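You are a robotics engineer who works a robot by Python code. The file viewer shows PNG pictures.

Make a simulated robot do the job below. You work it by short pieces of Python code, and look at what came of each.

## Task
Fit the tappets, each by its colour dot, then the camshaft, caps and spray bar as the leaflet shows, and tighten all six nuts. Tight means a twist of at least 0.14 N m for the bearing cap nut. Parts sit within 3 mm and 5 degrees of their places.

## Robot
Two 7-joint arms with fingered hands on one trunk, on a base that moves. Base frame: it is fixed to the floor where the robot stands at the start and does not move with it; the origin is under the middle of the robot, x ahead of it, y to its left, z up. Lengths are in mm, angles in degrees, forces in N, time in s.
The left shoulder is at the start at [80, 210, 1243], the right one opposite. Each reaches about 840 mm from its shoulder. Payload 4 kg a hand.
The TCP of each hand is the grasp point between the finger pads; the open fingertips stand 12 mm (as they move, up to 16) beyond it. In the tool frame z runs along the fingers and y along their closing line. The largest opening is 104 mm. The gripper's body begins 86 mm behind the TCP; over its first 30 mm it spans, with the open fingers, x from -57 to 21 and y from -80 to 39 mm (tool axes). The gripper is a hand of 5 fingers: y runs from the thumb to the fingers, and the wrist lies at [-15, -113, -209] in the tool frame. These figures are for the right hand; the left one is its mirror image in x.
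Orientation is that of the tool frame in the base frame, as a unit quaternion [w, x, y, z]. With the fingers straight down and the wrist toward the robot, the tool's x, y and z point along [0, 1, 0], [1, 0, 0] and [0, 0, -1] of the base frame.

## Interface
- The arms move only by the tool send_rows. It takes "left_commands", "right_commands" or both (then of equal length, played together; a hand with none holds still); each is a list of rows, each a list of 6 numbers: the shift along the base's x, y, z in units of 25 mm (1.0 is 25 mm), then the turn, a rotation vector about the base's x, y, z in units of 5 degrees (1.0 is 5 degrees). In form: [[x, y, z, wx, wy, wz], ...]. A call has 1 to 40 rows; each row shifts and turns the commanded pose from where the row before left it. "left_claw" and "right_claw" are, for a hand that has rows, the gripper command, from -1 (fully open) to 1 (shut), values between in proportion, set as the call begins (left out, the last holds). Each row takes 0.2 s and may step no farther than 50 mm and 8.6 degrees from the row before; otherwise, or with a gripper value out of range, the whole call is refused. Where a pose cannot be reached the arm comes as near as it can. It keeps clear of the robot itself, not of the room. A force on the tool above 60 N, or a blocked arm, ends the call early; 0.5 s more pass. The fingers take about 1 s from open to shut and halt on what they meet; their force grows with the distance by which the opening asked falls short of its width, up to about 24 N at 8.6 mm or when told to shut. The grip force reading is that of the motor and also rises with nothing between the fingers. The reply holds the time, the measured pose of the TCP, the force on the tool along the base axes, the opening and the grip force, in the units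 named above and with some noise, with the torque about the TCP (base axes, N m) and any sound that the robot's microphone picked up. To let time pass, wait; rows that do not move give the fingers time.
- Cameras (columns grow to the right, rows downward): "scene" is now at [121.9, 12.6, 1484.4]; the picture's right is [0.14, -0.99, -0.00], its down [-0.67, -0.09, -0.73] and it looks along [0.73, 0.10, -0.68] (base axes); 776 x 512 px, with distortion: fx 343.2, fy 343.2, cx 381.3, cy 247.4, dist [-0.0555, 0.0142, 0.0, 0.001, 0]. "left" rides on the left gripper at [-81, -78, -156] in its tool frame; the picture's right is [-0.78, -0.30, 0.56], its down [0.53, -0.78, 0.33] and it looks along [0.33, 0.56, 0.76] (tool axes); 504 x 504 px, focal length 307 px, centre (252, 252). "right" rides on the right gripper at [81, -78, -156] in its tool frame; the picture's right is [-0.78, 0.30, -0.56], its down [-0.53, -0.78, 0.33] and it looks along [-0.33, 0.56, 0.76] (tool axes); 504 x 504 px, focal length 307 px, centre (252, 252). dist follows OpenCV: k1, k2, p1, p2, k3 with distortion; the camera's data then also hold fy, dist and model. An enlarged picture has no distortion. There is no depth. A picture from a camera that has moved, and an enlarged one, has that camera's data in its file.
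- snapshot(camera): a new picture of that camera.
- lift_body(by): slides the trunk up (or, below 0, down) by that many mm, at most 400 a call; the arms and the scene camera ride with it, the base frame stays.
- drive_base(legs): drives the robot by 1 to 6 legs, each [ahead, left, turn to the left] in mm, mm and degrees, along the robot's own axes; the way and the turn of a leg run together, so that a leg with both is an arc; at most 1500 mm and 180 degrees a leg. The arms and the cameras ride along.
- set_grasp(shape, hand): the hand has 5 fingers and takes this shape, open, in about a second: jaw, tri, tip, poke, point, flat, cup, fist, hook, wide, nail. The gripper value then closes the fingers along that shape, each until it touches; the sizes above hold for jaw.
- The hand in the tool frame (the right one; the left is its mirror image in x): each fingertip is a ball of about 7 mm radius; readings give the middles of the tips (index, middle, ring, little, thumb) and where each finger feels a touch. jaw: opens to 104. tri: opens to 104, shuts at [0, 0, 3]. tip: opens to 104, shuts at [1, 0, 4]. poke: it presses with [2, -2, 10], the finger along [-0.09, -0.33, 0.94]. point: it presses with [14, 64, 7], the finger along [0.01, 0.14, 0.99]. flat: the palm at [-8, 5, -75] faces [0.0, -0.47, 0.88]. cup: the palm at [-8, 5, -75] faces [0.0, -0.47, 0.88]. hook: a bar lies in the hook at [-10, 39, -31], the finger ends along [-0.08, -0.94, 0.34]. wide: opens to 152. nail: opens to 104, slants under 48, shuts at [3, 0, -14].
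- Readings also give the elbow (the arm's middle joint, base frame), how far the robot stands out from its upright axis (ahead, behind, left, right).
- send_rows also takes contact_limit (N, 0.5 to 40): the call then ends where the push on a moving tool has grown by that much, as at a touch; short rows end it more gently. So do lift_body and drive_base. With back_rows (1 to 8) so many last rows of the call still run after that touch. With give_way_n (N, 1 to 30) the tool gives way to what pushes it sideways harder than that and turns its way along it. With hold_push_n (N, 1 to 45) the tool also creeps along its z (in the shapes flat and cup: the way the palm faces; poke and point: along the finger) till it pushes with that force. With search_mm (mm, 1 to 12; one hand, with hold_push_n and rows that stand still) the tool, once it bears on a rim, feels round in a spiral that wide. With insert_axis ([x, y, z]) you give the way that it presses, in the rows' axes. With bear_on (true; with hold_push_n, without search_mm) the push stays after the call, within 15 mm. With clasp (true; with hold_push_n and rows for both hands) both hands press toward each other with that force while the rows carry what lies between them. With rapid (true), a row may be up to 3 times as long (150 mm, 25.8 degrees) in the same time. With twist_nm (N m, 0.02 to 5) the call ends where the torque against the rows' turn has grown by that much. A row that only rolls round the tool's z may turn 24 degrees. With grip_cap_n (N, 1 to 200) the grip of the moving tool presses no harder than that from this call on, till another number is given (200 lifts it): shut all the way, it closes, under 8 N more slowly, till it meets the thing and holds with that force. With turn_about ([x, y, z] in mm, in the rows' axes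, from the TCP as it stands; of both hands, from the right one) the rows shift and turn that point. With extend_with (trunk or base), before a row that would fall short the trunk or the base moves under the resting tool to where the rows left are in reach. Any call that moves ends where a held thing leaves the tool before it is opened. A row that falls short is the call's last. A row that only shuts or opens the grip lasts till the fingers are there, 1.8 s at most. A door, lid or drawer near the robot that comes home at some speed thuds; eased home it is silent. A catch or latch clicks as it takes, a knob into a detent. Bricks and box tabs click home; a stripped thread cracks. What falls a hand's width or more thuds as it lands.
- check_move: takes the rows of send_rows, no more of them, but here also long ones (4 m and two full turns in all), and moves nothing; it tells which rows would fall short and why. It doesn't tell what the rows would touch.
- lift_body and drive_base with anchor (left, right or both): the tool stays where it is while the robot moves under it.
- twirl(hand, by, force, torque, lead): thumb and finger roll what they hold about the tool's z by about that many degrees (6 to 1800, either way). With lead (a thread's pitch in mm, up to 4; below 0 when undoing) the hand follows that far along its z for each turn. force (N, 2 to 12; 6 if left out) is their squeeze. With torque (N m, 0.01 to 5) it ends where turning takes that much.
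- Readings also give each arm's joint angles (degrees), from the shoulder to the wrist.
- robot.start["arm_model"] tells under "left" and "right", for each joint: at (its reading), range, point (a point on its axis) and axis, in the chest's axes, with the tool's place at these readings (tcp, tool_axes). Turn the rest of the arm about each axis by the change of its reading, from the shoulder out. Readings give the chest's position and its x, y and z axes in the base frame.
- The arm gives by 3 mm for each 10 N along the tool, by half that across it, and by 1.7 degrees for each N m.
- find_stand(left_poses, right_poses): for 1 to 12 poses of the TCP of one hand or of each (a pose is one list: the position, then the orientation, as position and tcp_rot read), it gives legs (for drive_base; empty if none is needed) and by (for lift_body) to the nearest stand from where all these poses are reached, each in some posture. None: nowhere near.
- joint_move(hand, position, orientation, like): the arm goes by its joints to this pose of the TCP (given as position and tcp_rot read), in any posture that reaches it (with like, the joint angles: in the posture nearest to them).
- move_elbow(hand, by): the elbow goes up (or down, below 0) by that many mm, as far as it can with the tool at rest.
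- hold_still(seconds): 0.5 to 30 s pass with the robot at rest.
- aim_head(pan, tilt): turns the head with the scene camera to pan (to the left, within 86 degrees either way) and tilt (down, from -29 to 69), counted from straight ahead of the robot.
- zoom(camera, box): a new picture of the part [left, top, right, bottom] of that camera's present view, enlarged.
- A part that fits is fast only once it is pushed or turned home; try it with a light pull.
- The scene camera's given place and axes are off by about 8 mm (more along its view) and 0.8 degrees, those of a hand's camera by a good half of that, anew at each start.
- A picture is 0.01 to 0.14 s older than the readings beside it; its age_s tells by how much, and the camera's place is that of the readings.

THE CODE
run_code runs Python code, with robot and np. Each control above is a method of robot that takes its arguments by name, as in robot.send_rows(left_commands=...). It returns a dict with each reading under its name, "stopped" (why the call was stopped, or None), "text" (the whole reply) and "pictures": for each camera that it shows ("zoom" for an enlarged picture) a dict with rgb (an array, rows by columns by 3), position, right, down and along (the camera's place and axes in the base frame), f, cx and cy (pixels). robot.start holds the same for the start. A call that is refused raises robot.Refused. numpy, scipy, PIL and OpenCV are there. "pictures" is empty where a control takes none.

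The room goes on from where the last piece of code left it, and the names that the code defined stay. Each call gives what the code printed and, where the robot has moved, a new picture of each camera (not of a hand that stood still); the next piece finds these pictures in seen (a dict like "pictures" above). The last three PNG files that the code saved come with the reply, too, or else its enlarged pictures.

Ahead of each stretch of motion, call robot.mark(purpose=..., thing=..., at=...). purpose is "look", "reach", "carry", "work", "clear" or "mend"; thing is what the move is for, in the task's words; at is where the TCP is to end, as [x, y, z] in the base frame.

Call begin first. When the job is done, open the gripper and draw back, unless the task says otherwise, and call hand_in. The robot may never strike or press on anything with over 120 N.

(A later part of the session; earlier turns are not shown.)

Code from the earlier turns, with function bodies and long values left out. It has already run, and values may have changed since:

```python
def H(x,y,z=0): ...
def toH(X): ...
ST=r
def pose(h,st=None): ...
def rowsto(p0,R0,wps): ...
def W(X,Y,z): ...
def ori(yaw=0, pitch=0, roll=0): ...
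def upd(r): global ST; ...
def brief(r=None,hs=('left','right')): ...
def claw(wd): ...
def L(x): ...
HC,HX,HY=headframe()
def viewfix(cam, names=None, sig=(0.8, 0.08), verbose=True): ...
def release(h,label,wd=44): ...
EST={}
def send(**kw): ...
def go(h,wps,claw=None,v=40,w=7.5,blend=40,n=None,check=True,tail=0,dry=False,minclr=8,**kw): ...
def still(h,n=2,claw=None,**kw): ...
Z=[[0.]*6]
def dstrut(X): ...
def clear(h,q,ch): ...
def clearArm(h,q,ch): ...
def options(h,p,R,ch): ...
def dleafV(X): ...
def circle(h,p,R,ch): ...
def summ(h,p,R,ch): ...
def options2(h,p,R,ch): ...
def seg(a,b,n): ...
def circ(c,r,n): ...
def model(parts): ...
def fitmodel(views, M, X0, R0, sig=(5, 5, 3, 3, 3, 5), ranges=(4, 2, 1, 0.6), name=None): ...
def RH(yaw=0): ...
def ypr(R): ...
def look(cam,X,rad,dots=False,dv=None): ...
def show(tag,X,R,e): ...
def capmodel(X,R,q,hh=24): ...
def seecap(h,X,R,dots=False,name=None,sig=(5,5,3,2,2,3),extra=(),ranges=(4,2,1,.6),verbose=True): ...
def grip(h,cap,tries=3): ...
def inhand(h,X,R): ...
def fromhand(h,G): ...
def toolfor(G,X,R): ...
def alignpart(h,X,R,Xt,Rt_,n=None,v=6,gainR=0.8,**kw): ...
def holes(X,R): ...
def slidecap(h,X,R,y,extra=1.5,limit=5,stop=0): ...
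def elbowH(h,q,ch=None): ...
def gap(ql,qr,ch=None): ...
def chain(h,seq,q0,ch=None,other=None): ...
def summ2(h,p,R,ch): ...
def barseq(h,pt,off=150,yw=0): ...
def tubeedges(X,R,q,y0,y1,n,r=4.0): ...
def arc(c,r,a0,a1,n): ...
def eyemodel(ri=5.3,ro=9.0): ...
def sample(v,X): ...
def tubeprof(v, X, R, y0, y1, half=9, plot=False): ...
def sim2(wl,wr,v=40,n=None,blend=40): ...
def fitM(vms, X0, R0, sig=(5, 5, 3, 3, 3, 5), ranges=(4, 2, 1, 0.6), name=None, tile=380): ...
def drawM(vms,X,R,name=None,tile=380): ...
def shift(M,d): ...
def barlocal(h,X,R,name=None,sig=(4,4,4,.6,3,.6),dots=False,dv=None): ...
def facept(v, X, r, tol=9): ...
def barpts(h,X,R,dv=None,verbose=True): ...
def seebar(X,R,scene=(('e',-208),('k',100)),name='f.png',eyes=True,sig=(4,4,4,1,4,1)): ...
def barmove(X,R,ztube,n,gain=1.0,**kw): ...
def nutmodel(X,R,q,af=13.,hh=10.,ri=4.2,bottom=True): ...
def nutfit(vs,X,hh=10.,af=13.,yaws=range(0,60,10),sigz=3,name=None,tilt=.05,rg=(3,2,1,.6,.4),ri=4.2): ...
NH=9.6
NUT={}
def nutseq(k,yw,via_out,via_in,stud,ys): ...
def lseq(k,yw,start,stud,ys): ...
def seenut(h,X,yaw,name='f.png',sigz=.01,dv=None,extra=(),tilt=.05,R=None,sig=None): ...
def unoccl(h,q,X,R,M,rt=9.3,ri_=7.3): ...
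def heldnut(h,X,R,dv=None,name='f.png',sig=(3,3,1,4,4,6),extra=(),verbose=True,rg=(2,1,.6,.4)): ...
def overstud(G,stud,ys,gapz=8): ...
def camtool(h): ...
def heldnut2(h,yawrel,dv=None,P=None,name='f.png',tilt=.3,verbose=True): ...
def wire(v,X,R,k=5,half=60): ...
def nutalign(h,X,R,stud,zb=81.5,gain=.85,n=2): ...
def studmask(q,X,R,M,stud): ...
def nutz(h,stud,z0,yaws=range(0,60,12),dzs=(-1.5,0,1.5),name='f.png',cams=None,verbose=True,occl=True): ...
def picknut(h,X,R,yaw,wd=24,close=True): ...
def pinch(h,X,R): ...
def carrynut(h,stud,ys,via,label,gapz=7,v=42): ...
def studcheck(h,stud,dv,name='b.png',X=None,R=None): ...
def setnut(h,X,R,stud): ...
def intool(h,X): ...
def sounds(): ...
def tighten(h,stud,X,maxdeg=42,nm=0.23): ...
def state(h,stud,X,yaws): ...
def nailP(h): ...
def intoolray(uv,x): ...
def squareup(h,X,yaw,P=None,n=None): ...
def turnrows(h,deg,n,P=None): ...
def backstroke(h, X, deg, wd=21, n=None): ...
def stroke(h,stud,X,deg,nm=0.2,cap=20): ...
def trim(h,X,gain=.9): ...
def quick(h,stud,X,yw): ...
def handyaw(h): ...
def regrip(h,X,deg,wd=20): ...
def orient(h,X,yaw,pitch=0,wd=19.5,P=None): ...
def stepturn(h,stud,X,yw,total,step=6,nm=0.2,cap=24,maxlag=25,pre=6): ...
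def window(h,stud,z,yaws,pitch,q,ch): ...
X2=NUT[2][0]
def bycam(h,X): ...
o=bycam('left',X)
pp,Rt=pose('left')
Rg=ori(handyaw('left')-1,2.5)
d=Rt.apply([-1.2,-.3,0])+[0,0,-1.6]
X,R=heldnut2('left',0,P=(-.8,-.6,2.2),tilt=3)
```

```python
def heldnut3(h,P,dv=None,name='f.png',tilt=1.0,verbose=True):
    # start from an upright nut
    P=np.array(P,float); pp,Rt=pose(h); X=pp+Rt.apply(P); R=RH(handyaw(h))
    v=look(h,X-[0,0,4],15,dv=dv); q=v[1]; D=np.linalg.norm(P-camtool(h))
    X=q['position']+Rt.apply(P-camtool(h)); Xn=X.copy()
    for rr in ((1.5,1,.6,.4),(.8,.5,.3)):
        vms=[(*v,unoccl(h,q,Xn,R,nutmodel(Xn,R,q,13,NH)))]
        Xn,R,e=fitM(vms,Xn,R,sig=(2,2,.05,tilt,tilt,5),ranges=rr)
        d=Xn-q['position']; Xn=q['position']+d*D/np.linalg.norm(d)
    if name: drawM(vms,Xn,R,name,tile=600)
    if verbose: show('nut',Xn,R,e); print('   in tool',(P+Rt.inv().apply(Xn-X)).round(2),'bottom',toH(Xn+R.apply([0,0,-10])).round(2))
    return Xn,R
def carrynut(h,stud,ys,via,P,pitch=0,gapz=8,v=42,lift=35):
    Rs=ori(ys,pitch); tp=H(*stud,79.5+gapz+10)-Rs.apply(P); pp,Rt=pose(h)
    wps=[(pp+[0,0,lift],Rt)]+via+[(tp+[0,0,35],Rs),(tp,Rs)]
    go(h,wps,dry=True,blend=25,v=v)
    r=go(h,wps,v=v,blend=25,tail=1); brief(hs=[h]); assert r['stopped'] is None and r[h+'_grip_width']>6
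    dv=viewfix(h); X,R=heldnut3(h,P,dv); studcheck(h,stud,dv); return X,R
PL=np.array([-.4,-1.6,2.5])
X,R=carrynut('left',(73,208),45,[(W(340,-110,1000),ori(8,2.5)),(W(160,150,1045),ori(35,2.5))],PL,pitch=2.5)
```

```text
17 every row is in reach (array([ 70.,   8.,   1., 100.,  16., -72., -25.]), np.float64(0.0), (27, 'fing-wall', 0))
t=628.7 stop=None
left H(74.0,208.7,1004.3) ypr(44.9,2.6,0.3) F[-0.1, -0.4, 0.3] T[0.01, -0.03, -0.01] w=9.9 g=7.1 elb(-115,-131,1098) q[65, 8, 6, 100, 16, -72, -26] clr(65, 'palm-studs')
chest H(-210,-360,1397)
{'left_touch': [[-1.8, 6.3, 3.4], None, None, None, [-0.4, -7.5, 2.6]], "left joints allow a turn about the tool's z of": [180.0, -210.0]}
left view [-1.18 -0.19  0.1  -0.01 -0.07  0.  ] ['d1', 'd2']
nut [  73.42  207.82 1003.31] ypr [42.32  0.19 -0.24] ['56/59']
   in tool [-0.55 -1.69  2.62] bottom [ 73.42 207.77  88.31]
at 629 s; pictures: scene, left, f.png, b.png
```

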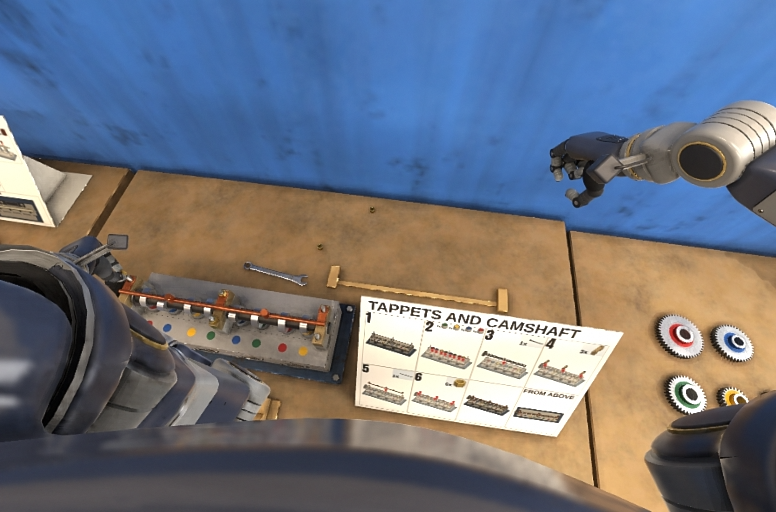

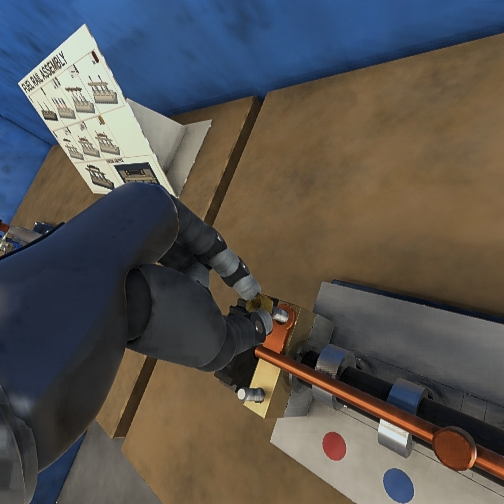

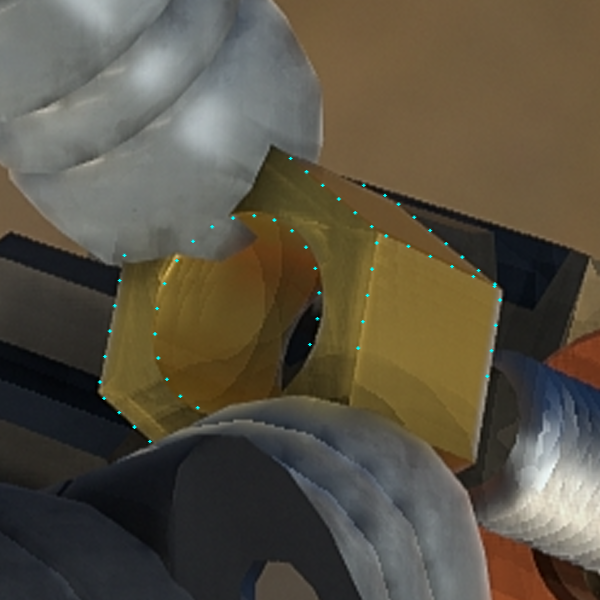

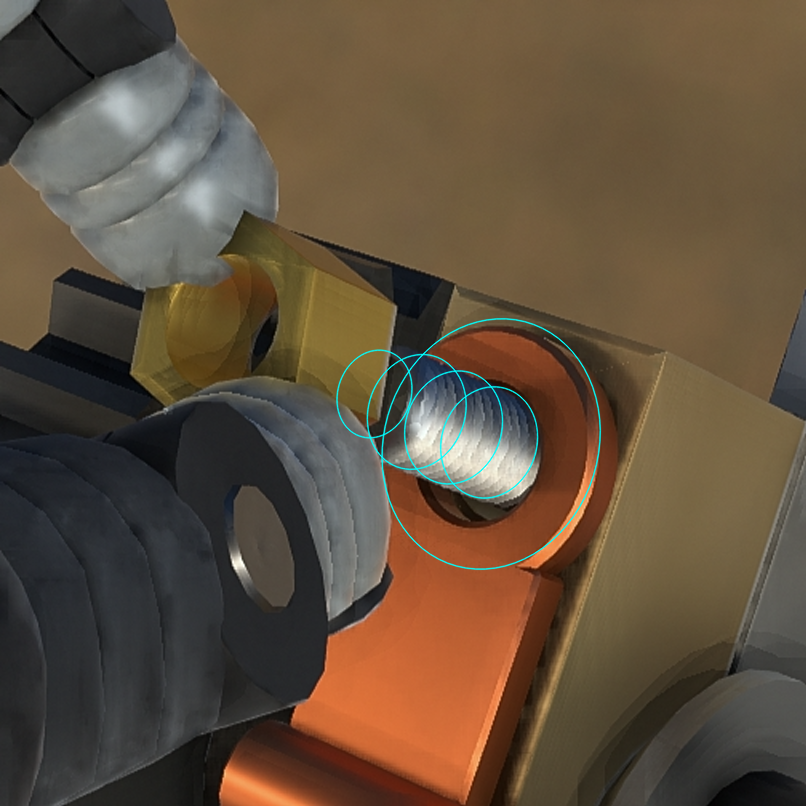

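```python
def setnut(h,X,R,stud,P):
    B=X+R.apply([0,0,-10]); d=(H(*stud,0)-B)*0.7; d[2]=0; zb=toH(B)[2]
    depth=zb-(63.5 if stud[0]<40 else 67.5); zs=[]
    if zb>82.5: k=int(np.ceil((zb-81.5)/3.5)); zs+=[(zb-81.5)/k]*k
    zs+=[1.5,1.5,2,2.5]; rest=depth-sum(zs)-2; k=max(1,int(np.ceil(rest/3))); zs+=[rest/k]*k+[1.2]*4
    rows=[[0,0,-z_/25,0,0,0] for z_ in zs]; rows[0][:2]=L(d/25)[:2]
    send(**{h+'_commands':rows},contact_limit=2.5); brief(hs=[h])
    dv=viewfix(h,verbose=False); Xn,Rn=heldnut3(h,P,dv,name='b.png')
    return nutz(h,stud,Xn[2]+0.3,yaws=(ypr(Rn)[0],),name='a.png')
X,R=setnut('left',X,R,(73,208),PL); print(intool('left',X))
```

```text
t=631.4 stop=stopped in row 11 (left hand): the force on the tool changed by as much as was asked; the commanded pose now lies on the row's line, as far along as the tool got
left H(71.3,208.1,985.6) ypr(44.8,2.8,0.4) F[0.5, 0.1, 2.3] T[-0.02, -0.04, 0.02] w=10.1 g=7.0 elb(-121,-138,1095) q[65, 7, 6, 98, 16, -68, -27] clr(45, 'palm-studs')
chest H(-210,-361,1397)
{'left_touch': [[-1.8, 5.1, 3.2], None, None, None, [-0.7, -7.2, 2.3]], "left joints allow a turn about the tool's z of": [180.0, -210.0], 'stopped in row 11 (left hand)': "the force on the tool changed by as much as was asked; the commanded pose now lies on the row's line, as far along as the tool got"}
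nut [ 72.81 207.36 983.86] ypr [42.37  0.29 -0.27] ['56/56']
   in tool [-0.1  -1.72  2.41] bottom [ 72.81 207.29  68.86]
nut top [ 72.88 207.99  78.05] gap to seat 4.06 yaw 42.4 tilt [ 0. -0.] ['52/52']
[ 0.3  -1.27  3.24]
at 631 s; pictures: scene, left, b.png, a.png
```

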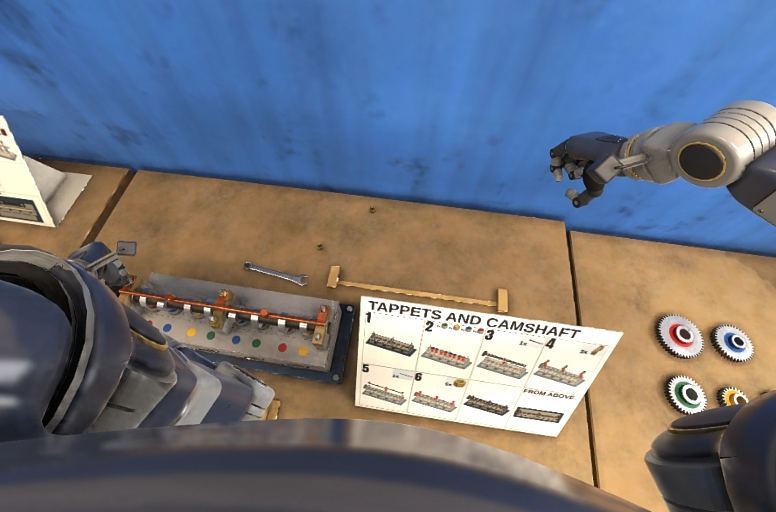

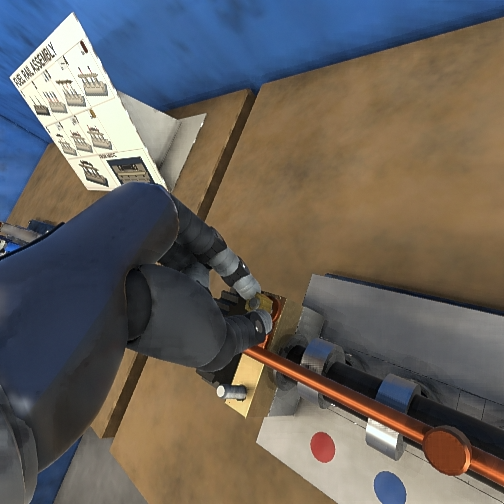

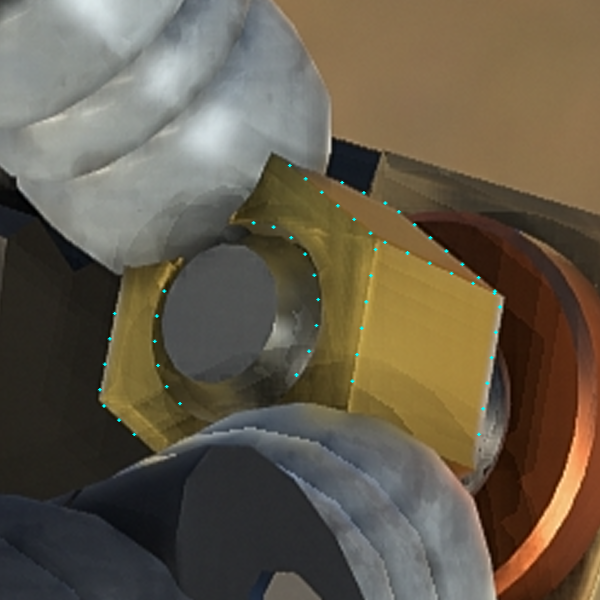

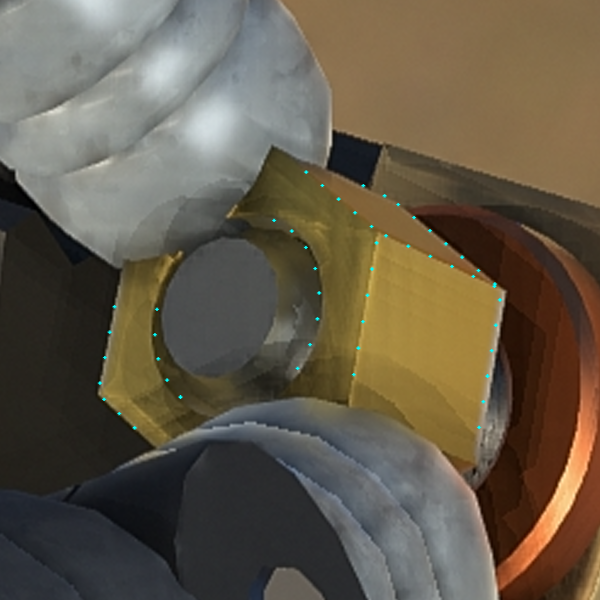

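```python
robot.mark(purpose='work',thing='third nut, run it down',at=L(pose('left')[0]-[0,0,5]))
r=upd(robot.twirl(hand='left',by=1400,force=6,lead=1.5)); EST.clear()
brief(hs=['left']); print(r['left_fingertips'],sounds())
X,R=nutz('left',(73,208),979); print(intool('left',X))
```

```text
t=690.7 stop=None
left H(72.3,208.4,981.1) ypr(44.8,2.6,0.4) F[0.3, -1.9, 3.6] T[-0.02, 0.04, 0.02] w=14.2 g=0.0 elb(-120,-139,1095) q[65, 6, 6, 97, 16, -68, -28] clr(41, 'palm-studs')
chest H(-210,-361,1397)
{'fingers rolled': 1302.0, 'strokes': 30}
[[-4.9, 14.0, 3.7], [8.9, -1.9, -50.5], [25.1, -6.4, -58.3], [36.6, -6.4, -66.3], [4.4, -14.3, 2.7]] []
nut top [ 73.22 207.99  72.67] gap to seat -1.33 yaw 20.3 tilt [-0.   -0.01] ['71/74']
[ 0.52 -0.39  4.17]
at 691 s; pictures: scene, left, f.png
```

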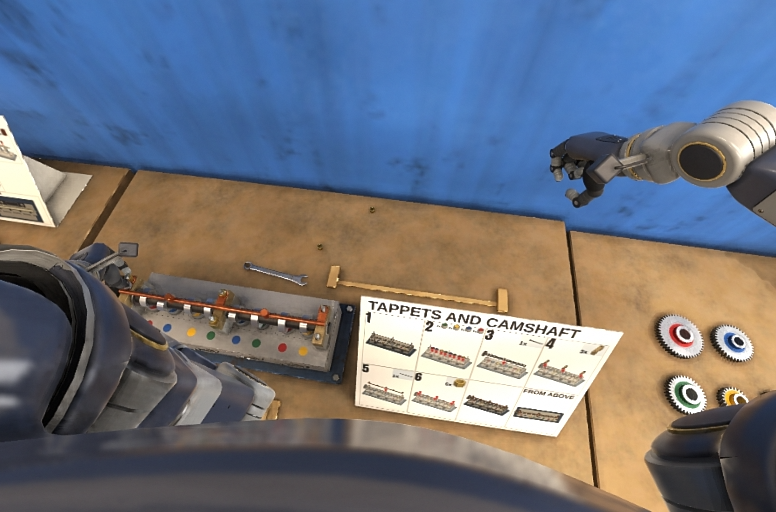

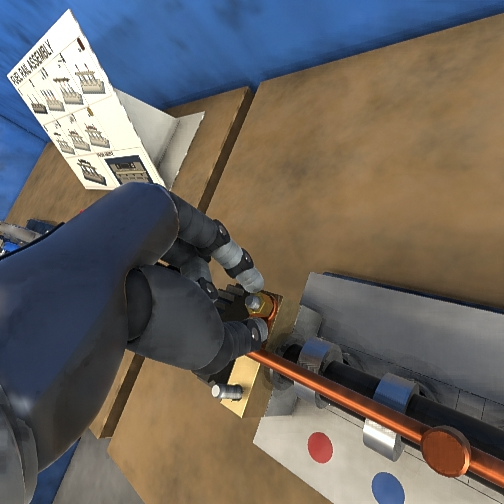

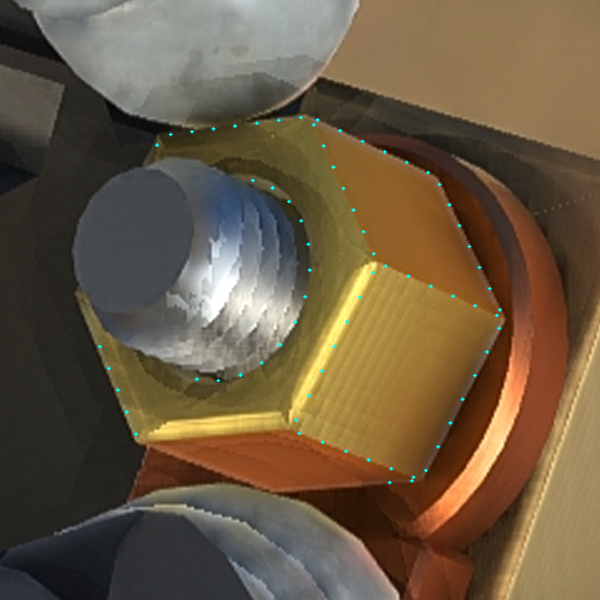

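```python
XLR=X.copy()
via=release('left','third nut',wd=23)
pp,Rt=pose('left'); X3=NUT[3][0]; Y3=26.4
wps=[(pp+[0,0,35],Rt),(W(130,170,1045),ori(40,2)),(W(370,-190,990),ori(Y3,2)),(X3-HX*5+[0,0,46],ori(Y3,2))]
go('left',wps,dry=True,blend=25)
robot.mark(purpose='reach',thing='fourth nut',at=L([*X3[:2],831]))
go('left',wps,v=42,blend=25,tail=1); brief(hs=['left']); print(ST['left_fingertips'])
X,R=seenut('left',X3,NUT[3][1]); print(bycam('left',X))
```

```text
19 every row is in reach (array([ -3.,  36., -32.,  42., -19., -54.,  69.]), np.float64(0.0), (18, 'fing-wall', 18))
t=696.3 stop=None
left H(410.7,-243.9,874.4) ypr(26.6,1.7,-0.3) F[0.1, 0.6, -0.4] T[0.02, -0.01, -0.03] w=22.5 g=0.0 elb(29,-151,1140) q[-4, 35, -30, 43, -19, -54, 68] clr(20, 'fing-wall')
chest H(-210,-359,1396)
{"left joints allow a turn about the tool's z of": [90.0, -40.0]}
[[0.8, 18.1, 3.7], [9.0, -2.8, -46.8], [24.9, -7.2, -54.3], [36.1, -9.0, -62.2], [-0.8, -18.8, 2.5]]
nut [ 415.73 -243.24  829.48] ypr [27.46 -0.    0.  ] ['106/111']
   in tool [-1.43  3.48 45.05]
[-1.78  2.75 47.  ]
at 696 s; pictures: scene, left, f.png
```

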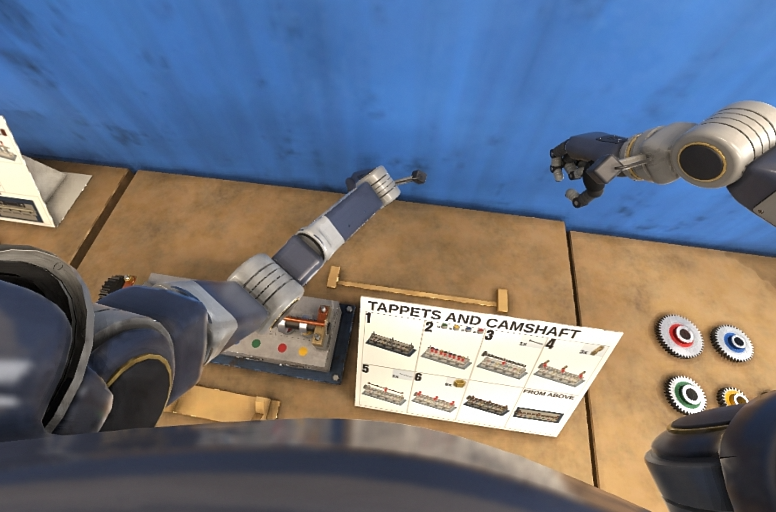

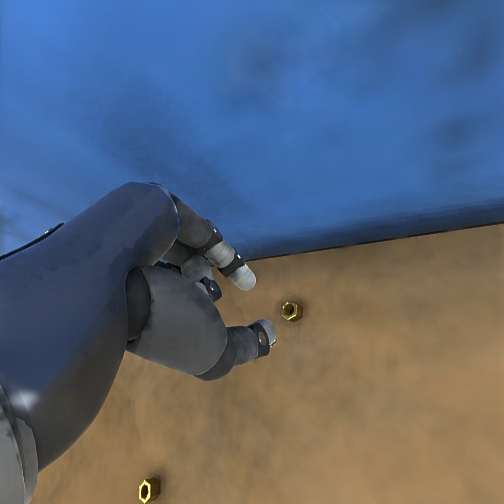

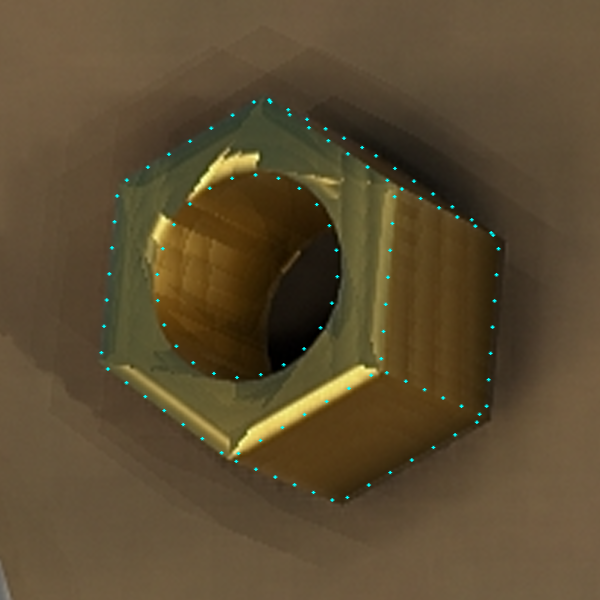

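```python
def picknutL(h,X,R,yaw,pitch=2.0):
    pp,Rt=pose(h); o=bycam(h,X); Rg=ori(yaw,pitch); Xs=pp+Rt.apply(o); tg=Xs-Rg.apply([-.4,-1.2,3.2])-[0,0,2.5]; EST.pop(h,None)
    go(h,[(tg+[0,0,10],Rg),(tg,Rg)],v=8,blend=4,contact_limit=2.5); brief(hs=[h])
    X,R=seenut(h,X,ypr(R)[0],name='a.png'); o=bycam(h,X); print('   by the camera',o.round(2),ST[h+'_fingertips']); return X,R,o
def pinchL(h,o,label,at):
    d=pose(h)[1].apply([np.clip(o[0]+.4,-1,1)*.6,0,0])+[0,0,-0.9]
    send(**{h+'_commands':[[*L(d/25),0,0,0]]+Z,h+'_claw':1},grip_cap_n=7.5); brief(hs=[h]); print(ST[h+'_fingertips'])
    robot.mark(purpose='carry',thing=label,at=L(at))
    send(**{h+'_commands':[[0,0,5/25,0,0,0],[0,0,8/25,0,0,0]]+Z}); brief(hs=[h]); print(ST[h+'_fingertips'])
    return heldnut3(h,PL,tilt=2)
PL=np.array([0,-1.3,3.0])
X,R,o=picknutL('left',X,R,27)
if abs(o[0]+.4)<1.5 and abs(o[1]+1.2)<2 and o[2]<4.2: X,R=pinchL('left',o,'fourth nut to the front stud of the left cap',W(19,208,981))
```

```text
t=698.9 stop=stopped in row 8 (left hand): the force on the tool changed by as much as was asked; the commanded pose now lies on the row's line, as far along as the tool got
left H(417.8,-243.6,832.6) ypr(26.6,1.9,-0.2) F[0.2, 0.1, 0.1] T[0.01, 0.01, -0.01] w=22.6 g=0.1 elb(48,-168,1154) q[-8, 40, -30, 27, -22, -45, 76] clr(14, 'fing-wall')
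chest H(-210,-359,1396)
{"left joints allow a turn about the tool's z of": [40.0, -20.0], 'stopped in row 8 (left hand)': "the force on the tool changed by as much as was asked; the commanded pose now lies on the row's line, as far along as the tool got"}
nut [ 415.52 -244.85  829.48] ypr [27.3  0.   0. ] ['108/111']
   in tool [-0.12 -2.72  3.04]
   by the camera [ 1.35 -3.25  3.8 ] [[0.8, 18.1, 3.7], [9.0, -2.8, -46.8], [24.9, -7.2, -54.3], [36.1, -9.0, -62.2], [-0.8, -18.8, 2.5]]
at 699 s; pictures: scene, left, a.png
```

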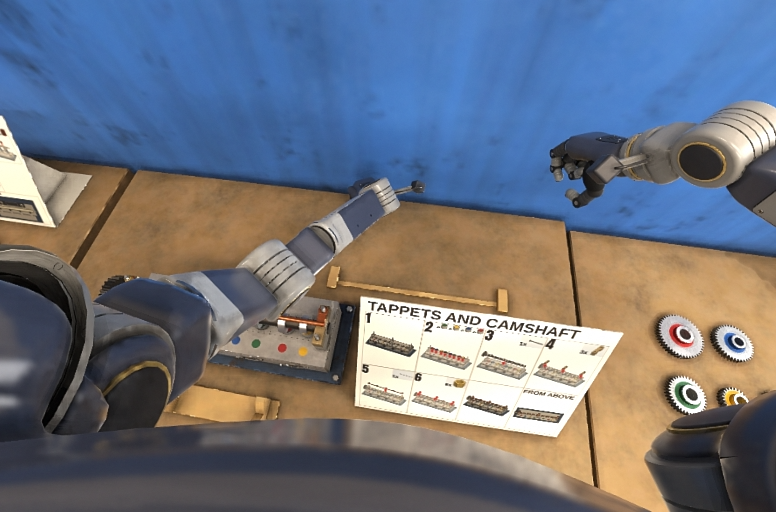

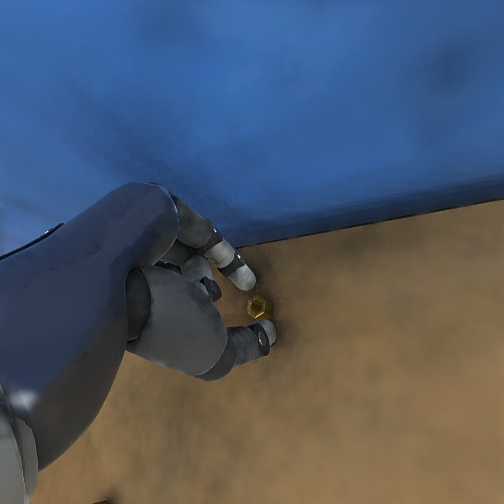

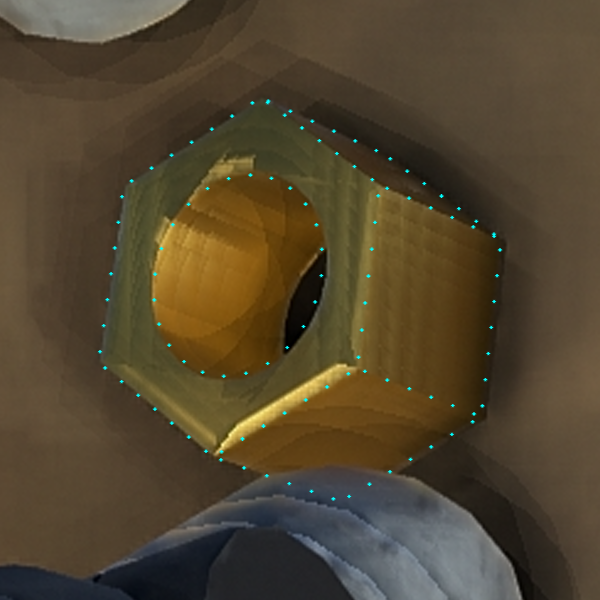

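```python
d=pose('left')[1].apply([o[0]-0.1,o[1]+1.2,0])*0.85
send(left_commands=[[*L(d/25),0,0,0]]+Z); o=bycam('left',X); print(o,ST['left_force'])
if abs(o[0])<1.5 and abs(o[1]+1.2)<1.8: X,R=pinchL('left',o-[.4,0,0],'fourth nut to the front stud of the left cap',W(19,208,981))
```

```text
[-0.5   0.21  3.53] [-0.1, 0.0, -0.8]
t=700.6 stop=None
left H(414.6,-243.7,831.3) ypr(26.6,1.9,-0.2) F[0.5, 0.9, 1.1] T[-0.01, -0.02, 0.03] w=9.3 g=7.8 elb(50,-168,1149) q[-8, 39, -31, 27, -22, -45, 76] clr(16, 'fing-wall')
chest H(-211,-359,1396)
{'left_touch': [[-0.5, 5.5, 3.4], None, None, None, [-0.8, -6.3, 2.3]], "left joints allow a turn about the tool's z of": [40.0, -20.0]}
[[-0.3, 11.5, 4.0], [9.3, -2.6, -51.4], [25.3, -7.5, -58.8], [35.5, -7.4, -64.9], [0.1, -11.3, 2.9]]
t=701.7 stop=None
left H(414.6,-243.4,846.5) ypr(26.7,2.0,-0.1) F[-0.5, -0.1, 0.7] T[0.02, 0.0, 0.02] w=8.6 g=7.6 elb(40,-162,1149) q[-6, 38, -30, 32, -21, -48, 74] clr(17, 'fing-wall')
chest H(-210,-359,1396)
{'left_touch': [[-1.4, 6.0, 3.6], None, None, None, [0.6, -6.4, 2.8]], "left joints allow a turn about the tool's z of": [80.0, -20.0]}
[[-1.6, 10.5, 4.3], [8.1, -2.5, -58.0], [24.7, -4.6, -64.7], [37.1, -6.0, -70.0], [0.3, -12.6, 3.0]]
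nut [ 414.73 -245.7   843.5 ] ypr [23.8   2.16 -1.34] ['48/51']
   in tool [-1.24 -1.07  3.51] bottom [ 414.48 -246.06  -71.49]
at 702 s; pictures: scene, left, f.png
```

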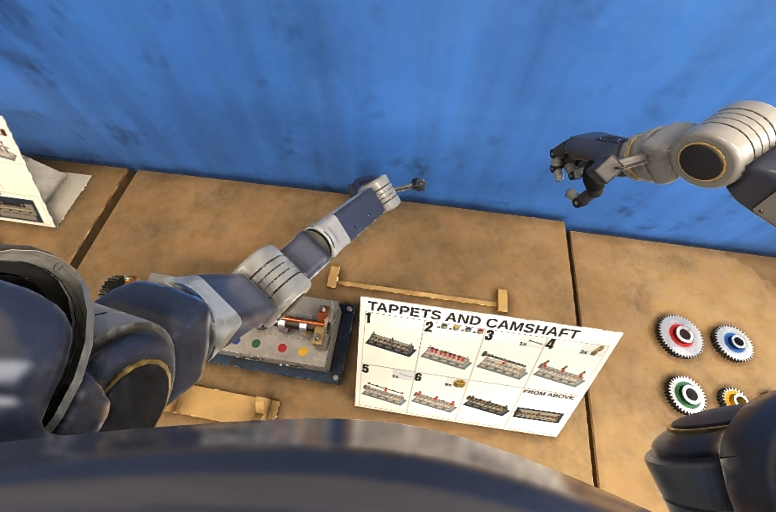

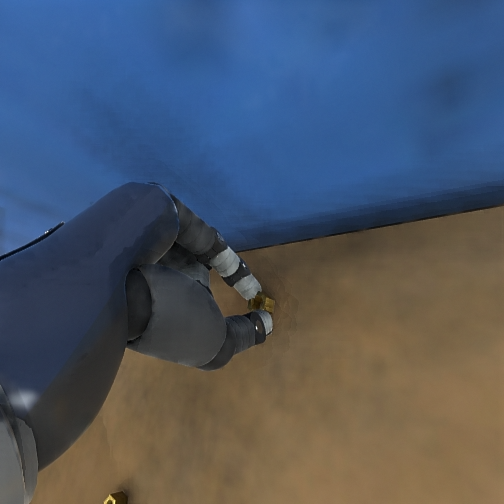

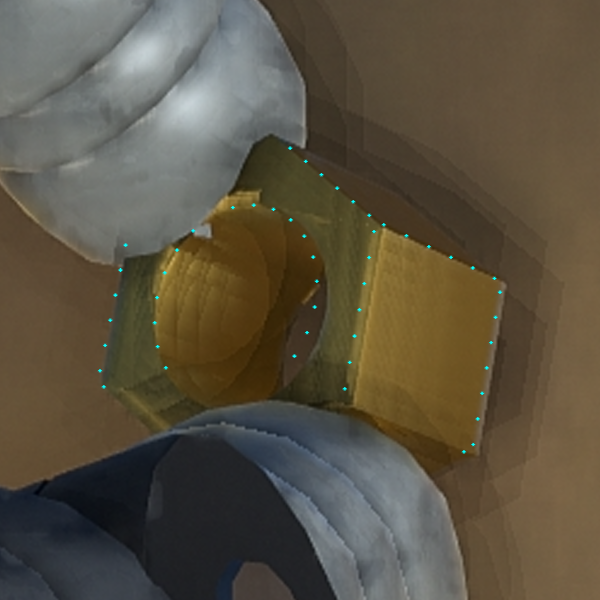

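```python
PL=np.array([-.9,-1.1,3.3])
X,R=carrynut('left',(19,208),40,[(W(350,-160,1000),ori(28,2)),(W(120,150,1050),ori(38,2))],PL,pitch=2)
```

```text
20 every row is in reach (array([ 70.,   8.,  13., 101.,  24., -79., -41.]), np.float64(0.1), (14, 'fing-wall', 0))
t=706.3 stop=None
left H(22.5,209.8,1005.3) ypr(40.1,2.1,-0.0) F[-0.5, 0.2, 0.1] T[0.01, -0.02, 0.02] w=6.7 g=7.3 elb(-113,-132,1098) q[65, 8, 18, 101, 24, -79, -42] clr(66, 'palm-studs')
chest H(-210,-360,1396)
{'left_touch': [[-1.5, 6.5, 4.2], None, None, None, [0.3, -6.8, 2.9]], "left joints allow a turn about the tool's z of": [180.0, -230.0]}
left view [ 0.46 -1.37 -0.03  0.03  0.   -0.06] ['d1', 'd2']
nut [  23.    207.42 1004.34] ypr [40.    1.13 -0.12] ['57/59']
   in tool [-1.98 -0.22  3.37] bottom [ 22.86 207.27  89.34]
at 706 s; pictures: scene, left, f.png, b.png
```

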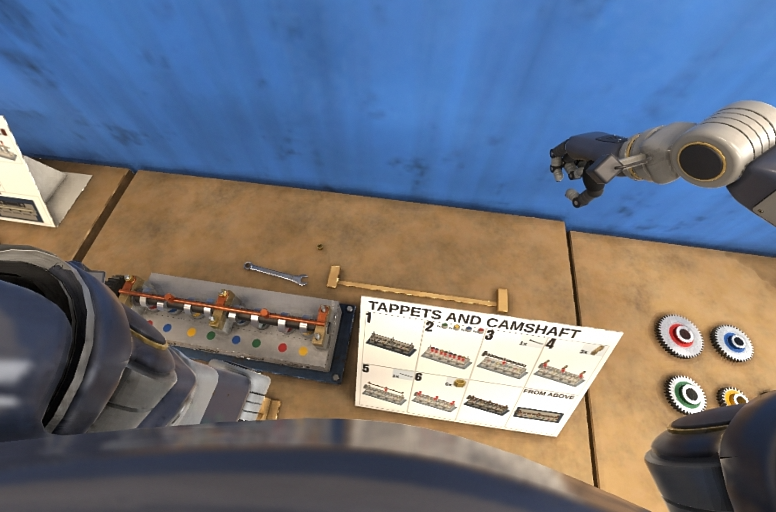

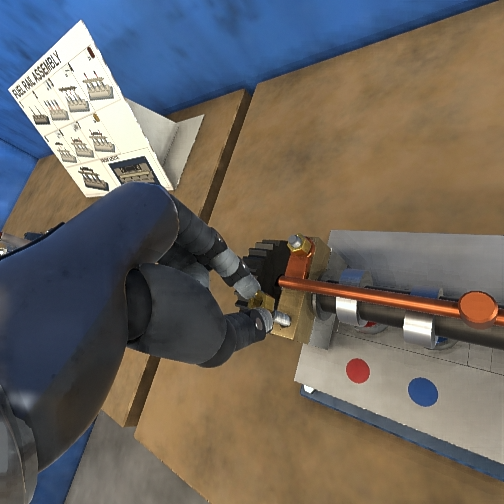

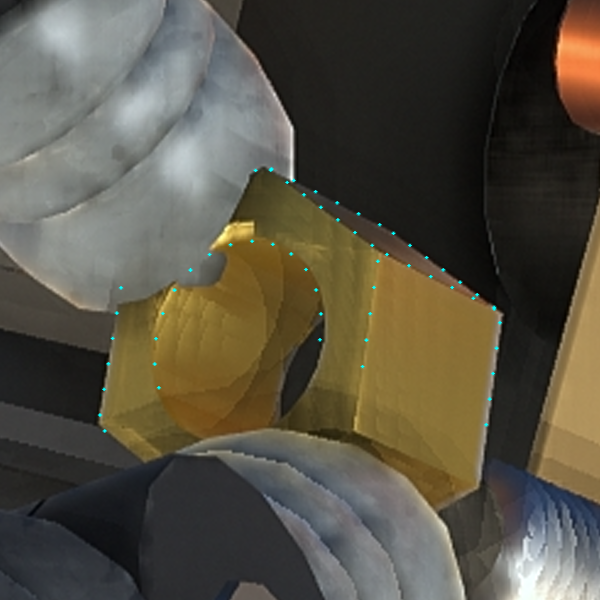

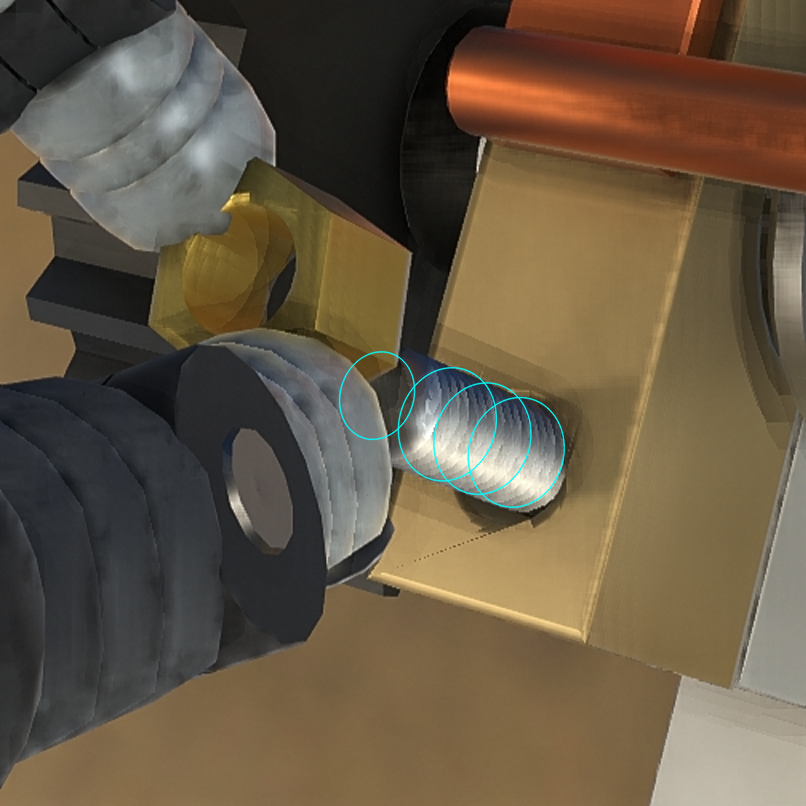

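```python
PL=np.array([-1.6,-.6,3.3])
nutalign('left',X,R,(19,208),zb=82.3,gain=.9,n=3)
dv=viewfix('left'); X,R=heldnut3('left',PL,dv)
err=(toH(X+R.apply([0,0,-10]))[:2]-[19,208]); print(err)
if np.linalg.norm(err)<0.9: X,R=setnut('left',X,R,(19,208),PL); print(intool('left',X))
```

```text
t=707.4 stop=None
left H(17.3,210.8,999.7) ypr(40.1,2.1,-0.1) F[-0.8, -0.5, -0.2] T[-0.03, 0.02, 0.0] w=6.7 g=8.3 elb(-112,-138,1097) q[66, 8, 19, 100, 24, -78, -43] clr(59, 'palm-studs')
chest H(-210,-360,1396)
{'left_touch': [[-0.9, 6.7, 4.1], None, None, None, [-0.3, -5.3, 2.8]], "left joints allow a turn about the tool's z of": [180.0, -230.0]}
left view [-0.85 -0.22  0.43 -0.   -0.05 -0.01] ['d1', 'd2']
nut [ 18.52 208.76 997.75] ypr [39.89  0.61  0.16] ['57/58']
   in tool [-1.42 -0.54  3.18] bottom [ 18.42 208.72  82.74]
[-0.58  0.72]
at 707 s; pictures: scene, left, f.png
```

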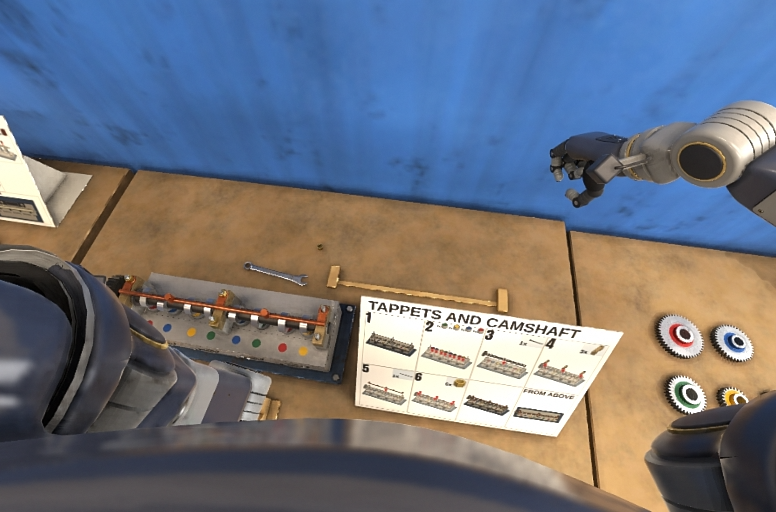

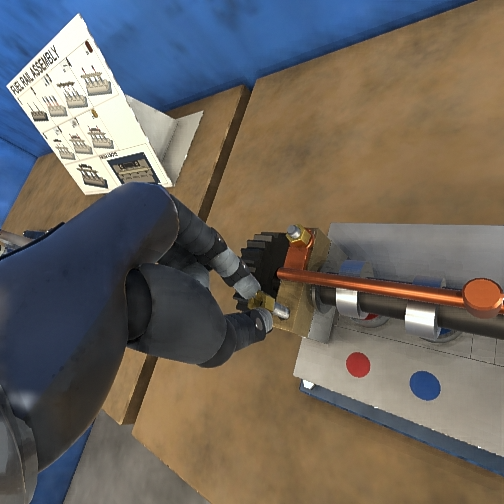

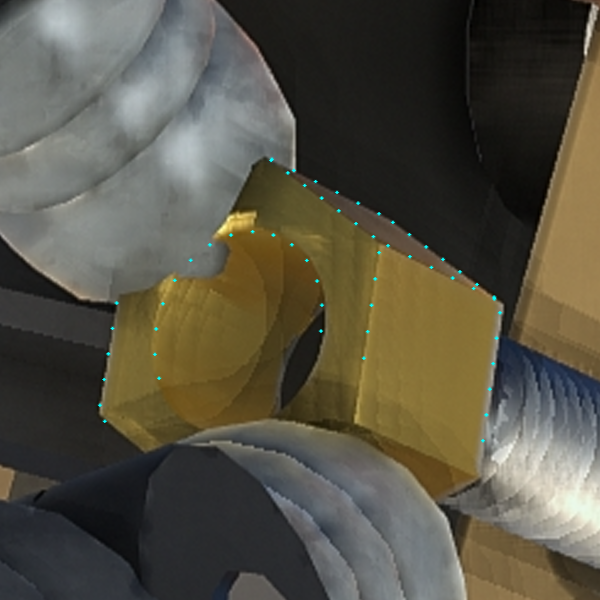

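```python
X,R=setnut('left',X,R,(19,208),PL); print(intool('left',X))
```

```text
t=710.1 stop=stopped in row 11 (left hand): the force on the tool changed by as much as was asked; the commanded pose now lies on the row's line, as far along as the tool got
left H(16.8,209.2,982.6) ypr(40.1,2.1,-0.1) F[2.1, -1.7, 0.2] T[-0.01, -0.05, 0.0] w=8.6 g=7.4 elb(-118,-143,1096) q[65, 6, 19, 98, 25, -75, -44] clr(41, 'palm-studs')
chest H(-210,-360,1396)
{'left_touch': [[-1.7, 5.8, 3.6], None, None, None, [-0.4, -5.6, 3.3]], "left joints allow a turn about the tool's z of": [170.0, -230.0], 'stopped in row 11 (left hand)': "the force on the tool changed by as much as was asked; the commanded pose now lies on the row's line, as far along as the tool got"}
nut [ 18.9  207.67 979.67] ypr [40.88  0.63 -0.78] ['53/56']
   in tool [-1.66 -0.54  3.3 ] bottom [ 18.9  207.49  64.66]
nut top [ 19.02 207.99  74.28] gap to seat 4.28 yaw 41.1 tilt [-0. -0.] ['46/49']
[-1.48 -0.25  3.7 ]
at 710 s; pictures: scene, left, b.png, a.png
```

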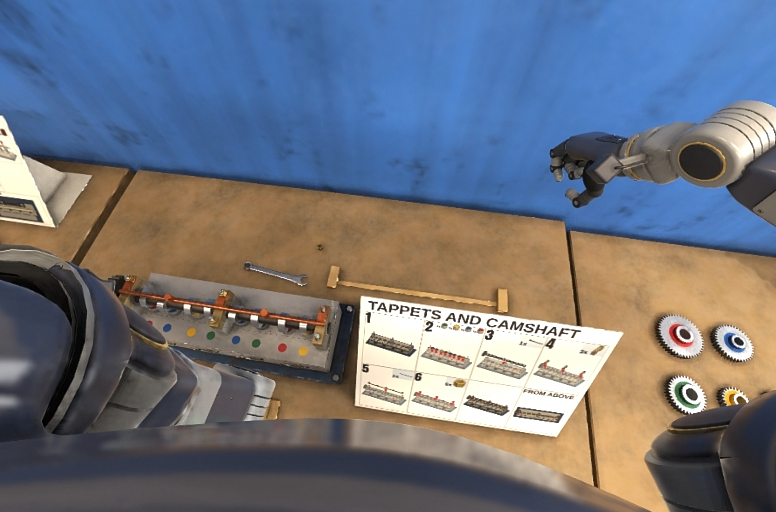

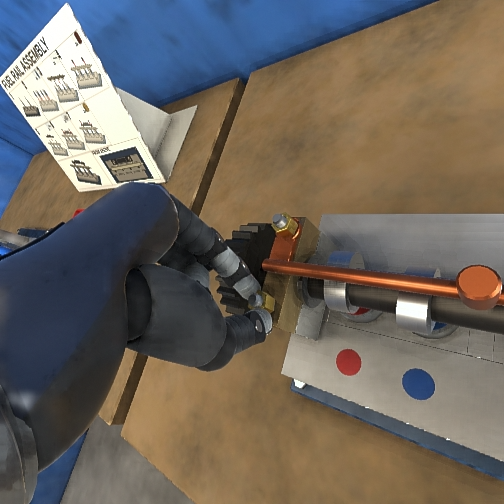

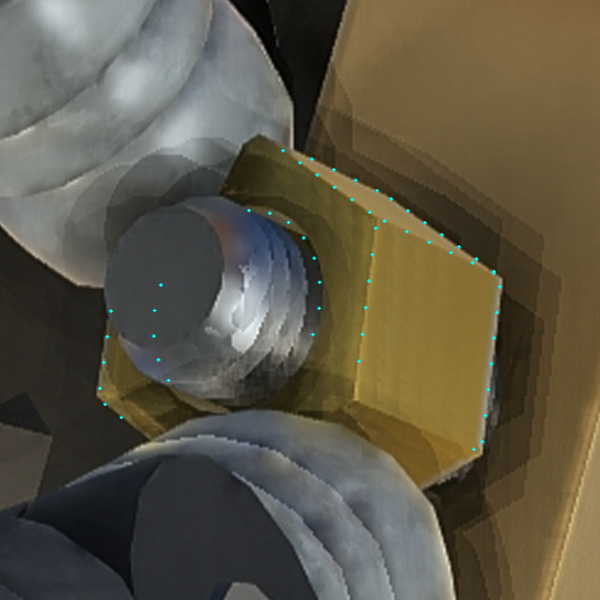

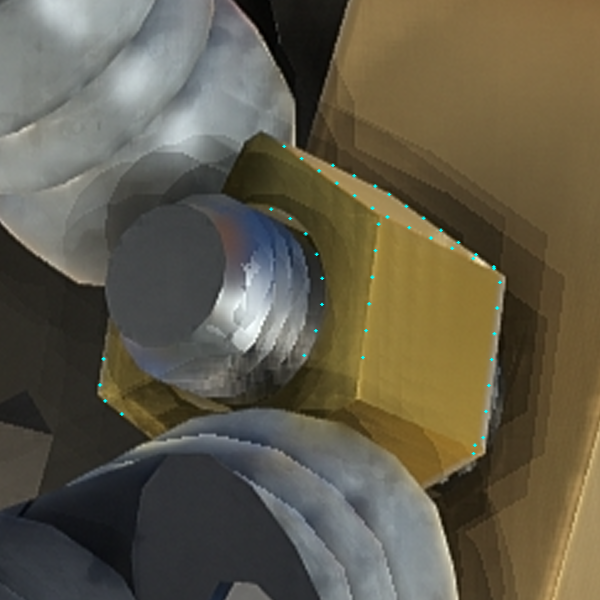

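```python
robot.mark(purpose='work',thing='fourth nut, run it down',at=L(pose('left')[0]-[0,0,5]))
r=upd(robot.twirl(hand='left',by=1400,force=6,lead=1.45)); EST.clear()
brief(hs=['left']); print(r['left_fingertips'],sounds())
X,R=nutz('left',(19,208),975); print(intool('left',X))
```

```text
t=767.4 stop=None
left H(17.5,210.5,975.4) ypr(40.0,1.9,-0.1) F[-0.4, -0.4, 0.6] T[0.02, -0.01, 0.0] w=17.6 g=0.1 elb(-118,-144,1093) q[65, 6, 19, 97, 25, -74, -45] clr(36, 'palm-studs')
chest H(-210,-360,1396)
{'fingers rolled': 1412.0, 'strokes': 29}
[[-2.0, 14.7, 4.0], [8.4, -3.4, -50.7], [25.0, -5.7, -59.2], [36.7, -7.1, -66.4], [-0.7, -15.7, 2.6]] []
nut top [ 18.96 208.    69.46] gap to seat -0.53 yaw 49.8 tilt [-0.01 -0.  ] ['69/75']
[-2.13  0.54  3.24]
at 767 s; pictures: scene, left, f.png
```

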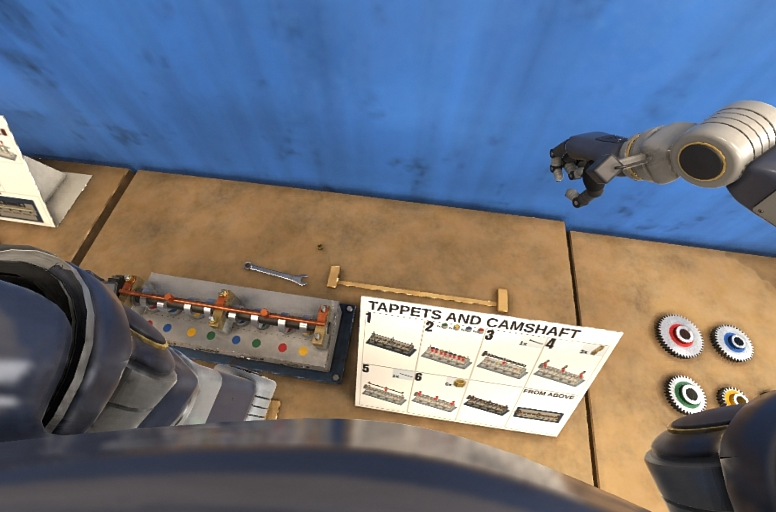

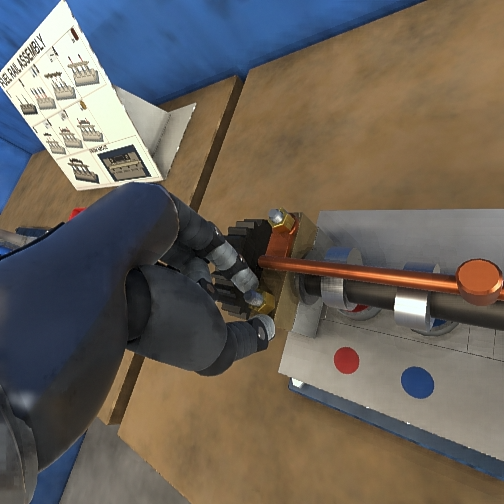

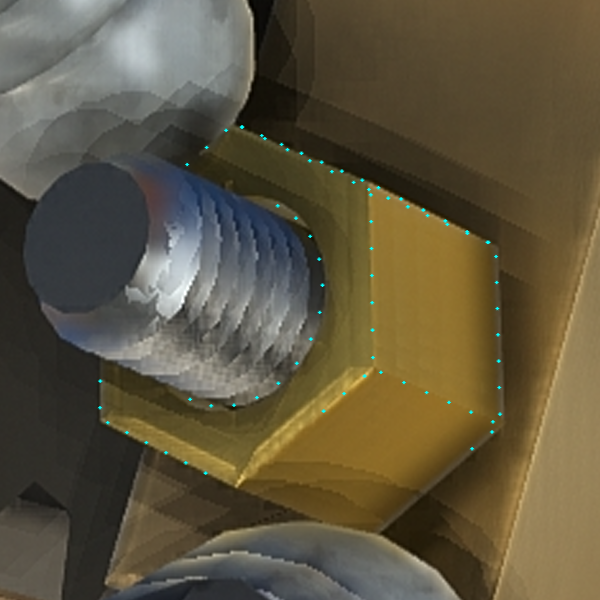

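```python
r=upd(robot.twirl(hand='left',by=130,force=11,lead=0.5)); EST.clear()
brief(hs=['left']); print(r['left_fingertips'],sounds())
X,R=nutz('left',(19,208),974.4,dzs=(0,)); print(intool('left',X))
```

```text
t=772.5 stop=None
left H(17.3,210.7,975.4) ypr(40.1,2.4,-0.1) F[0.2, 0.2, 0.1] T[0.0, 0.02, -0.01] w=11.9 g=0.1 elb(-118,-144,1093) q[65, 6, 19, 97, 25, -74, -45] clr(36, 'palm-studs')
chest H(-210,-360,1396)
{'left_mean force': [-0.34, 0.93, 0.44], 'left_touch': [[-6.0, 7.7, 3.5], None, None, None, None], 'right_mean force': [-0.05, 0.06, -0.04], 'fingers rolled': 131.0, 'strokes': 1}
[[-4.8, 13.1, 3.6], [9.6, -2.3, -46.3], [24.5, -6.2, -53.5], [35.4, -7.0, -61.3], [3.5, -12.1, 2.3]] []
nut top [ 18.94 208.01  69.48] gap to seat -0.51 yaw 52.6 tilt [-0.    0.01] ['57/57']
[-2.17 -0.45  3.63]
at 772 s; pictures: scene, left, f.png
```

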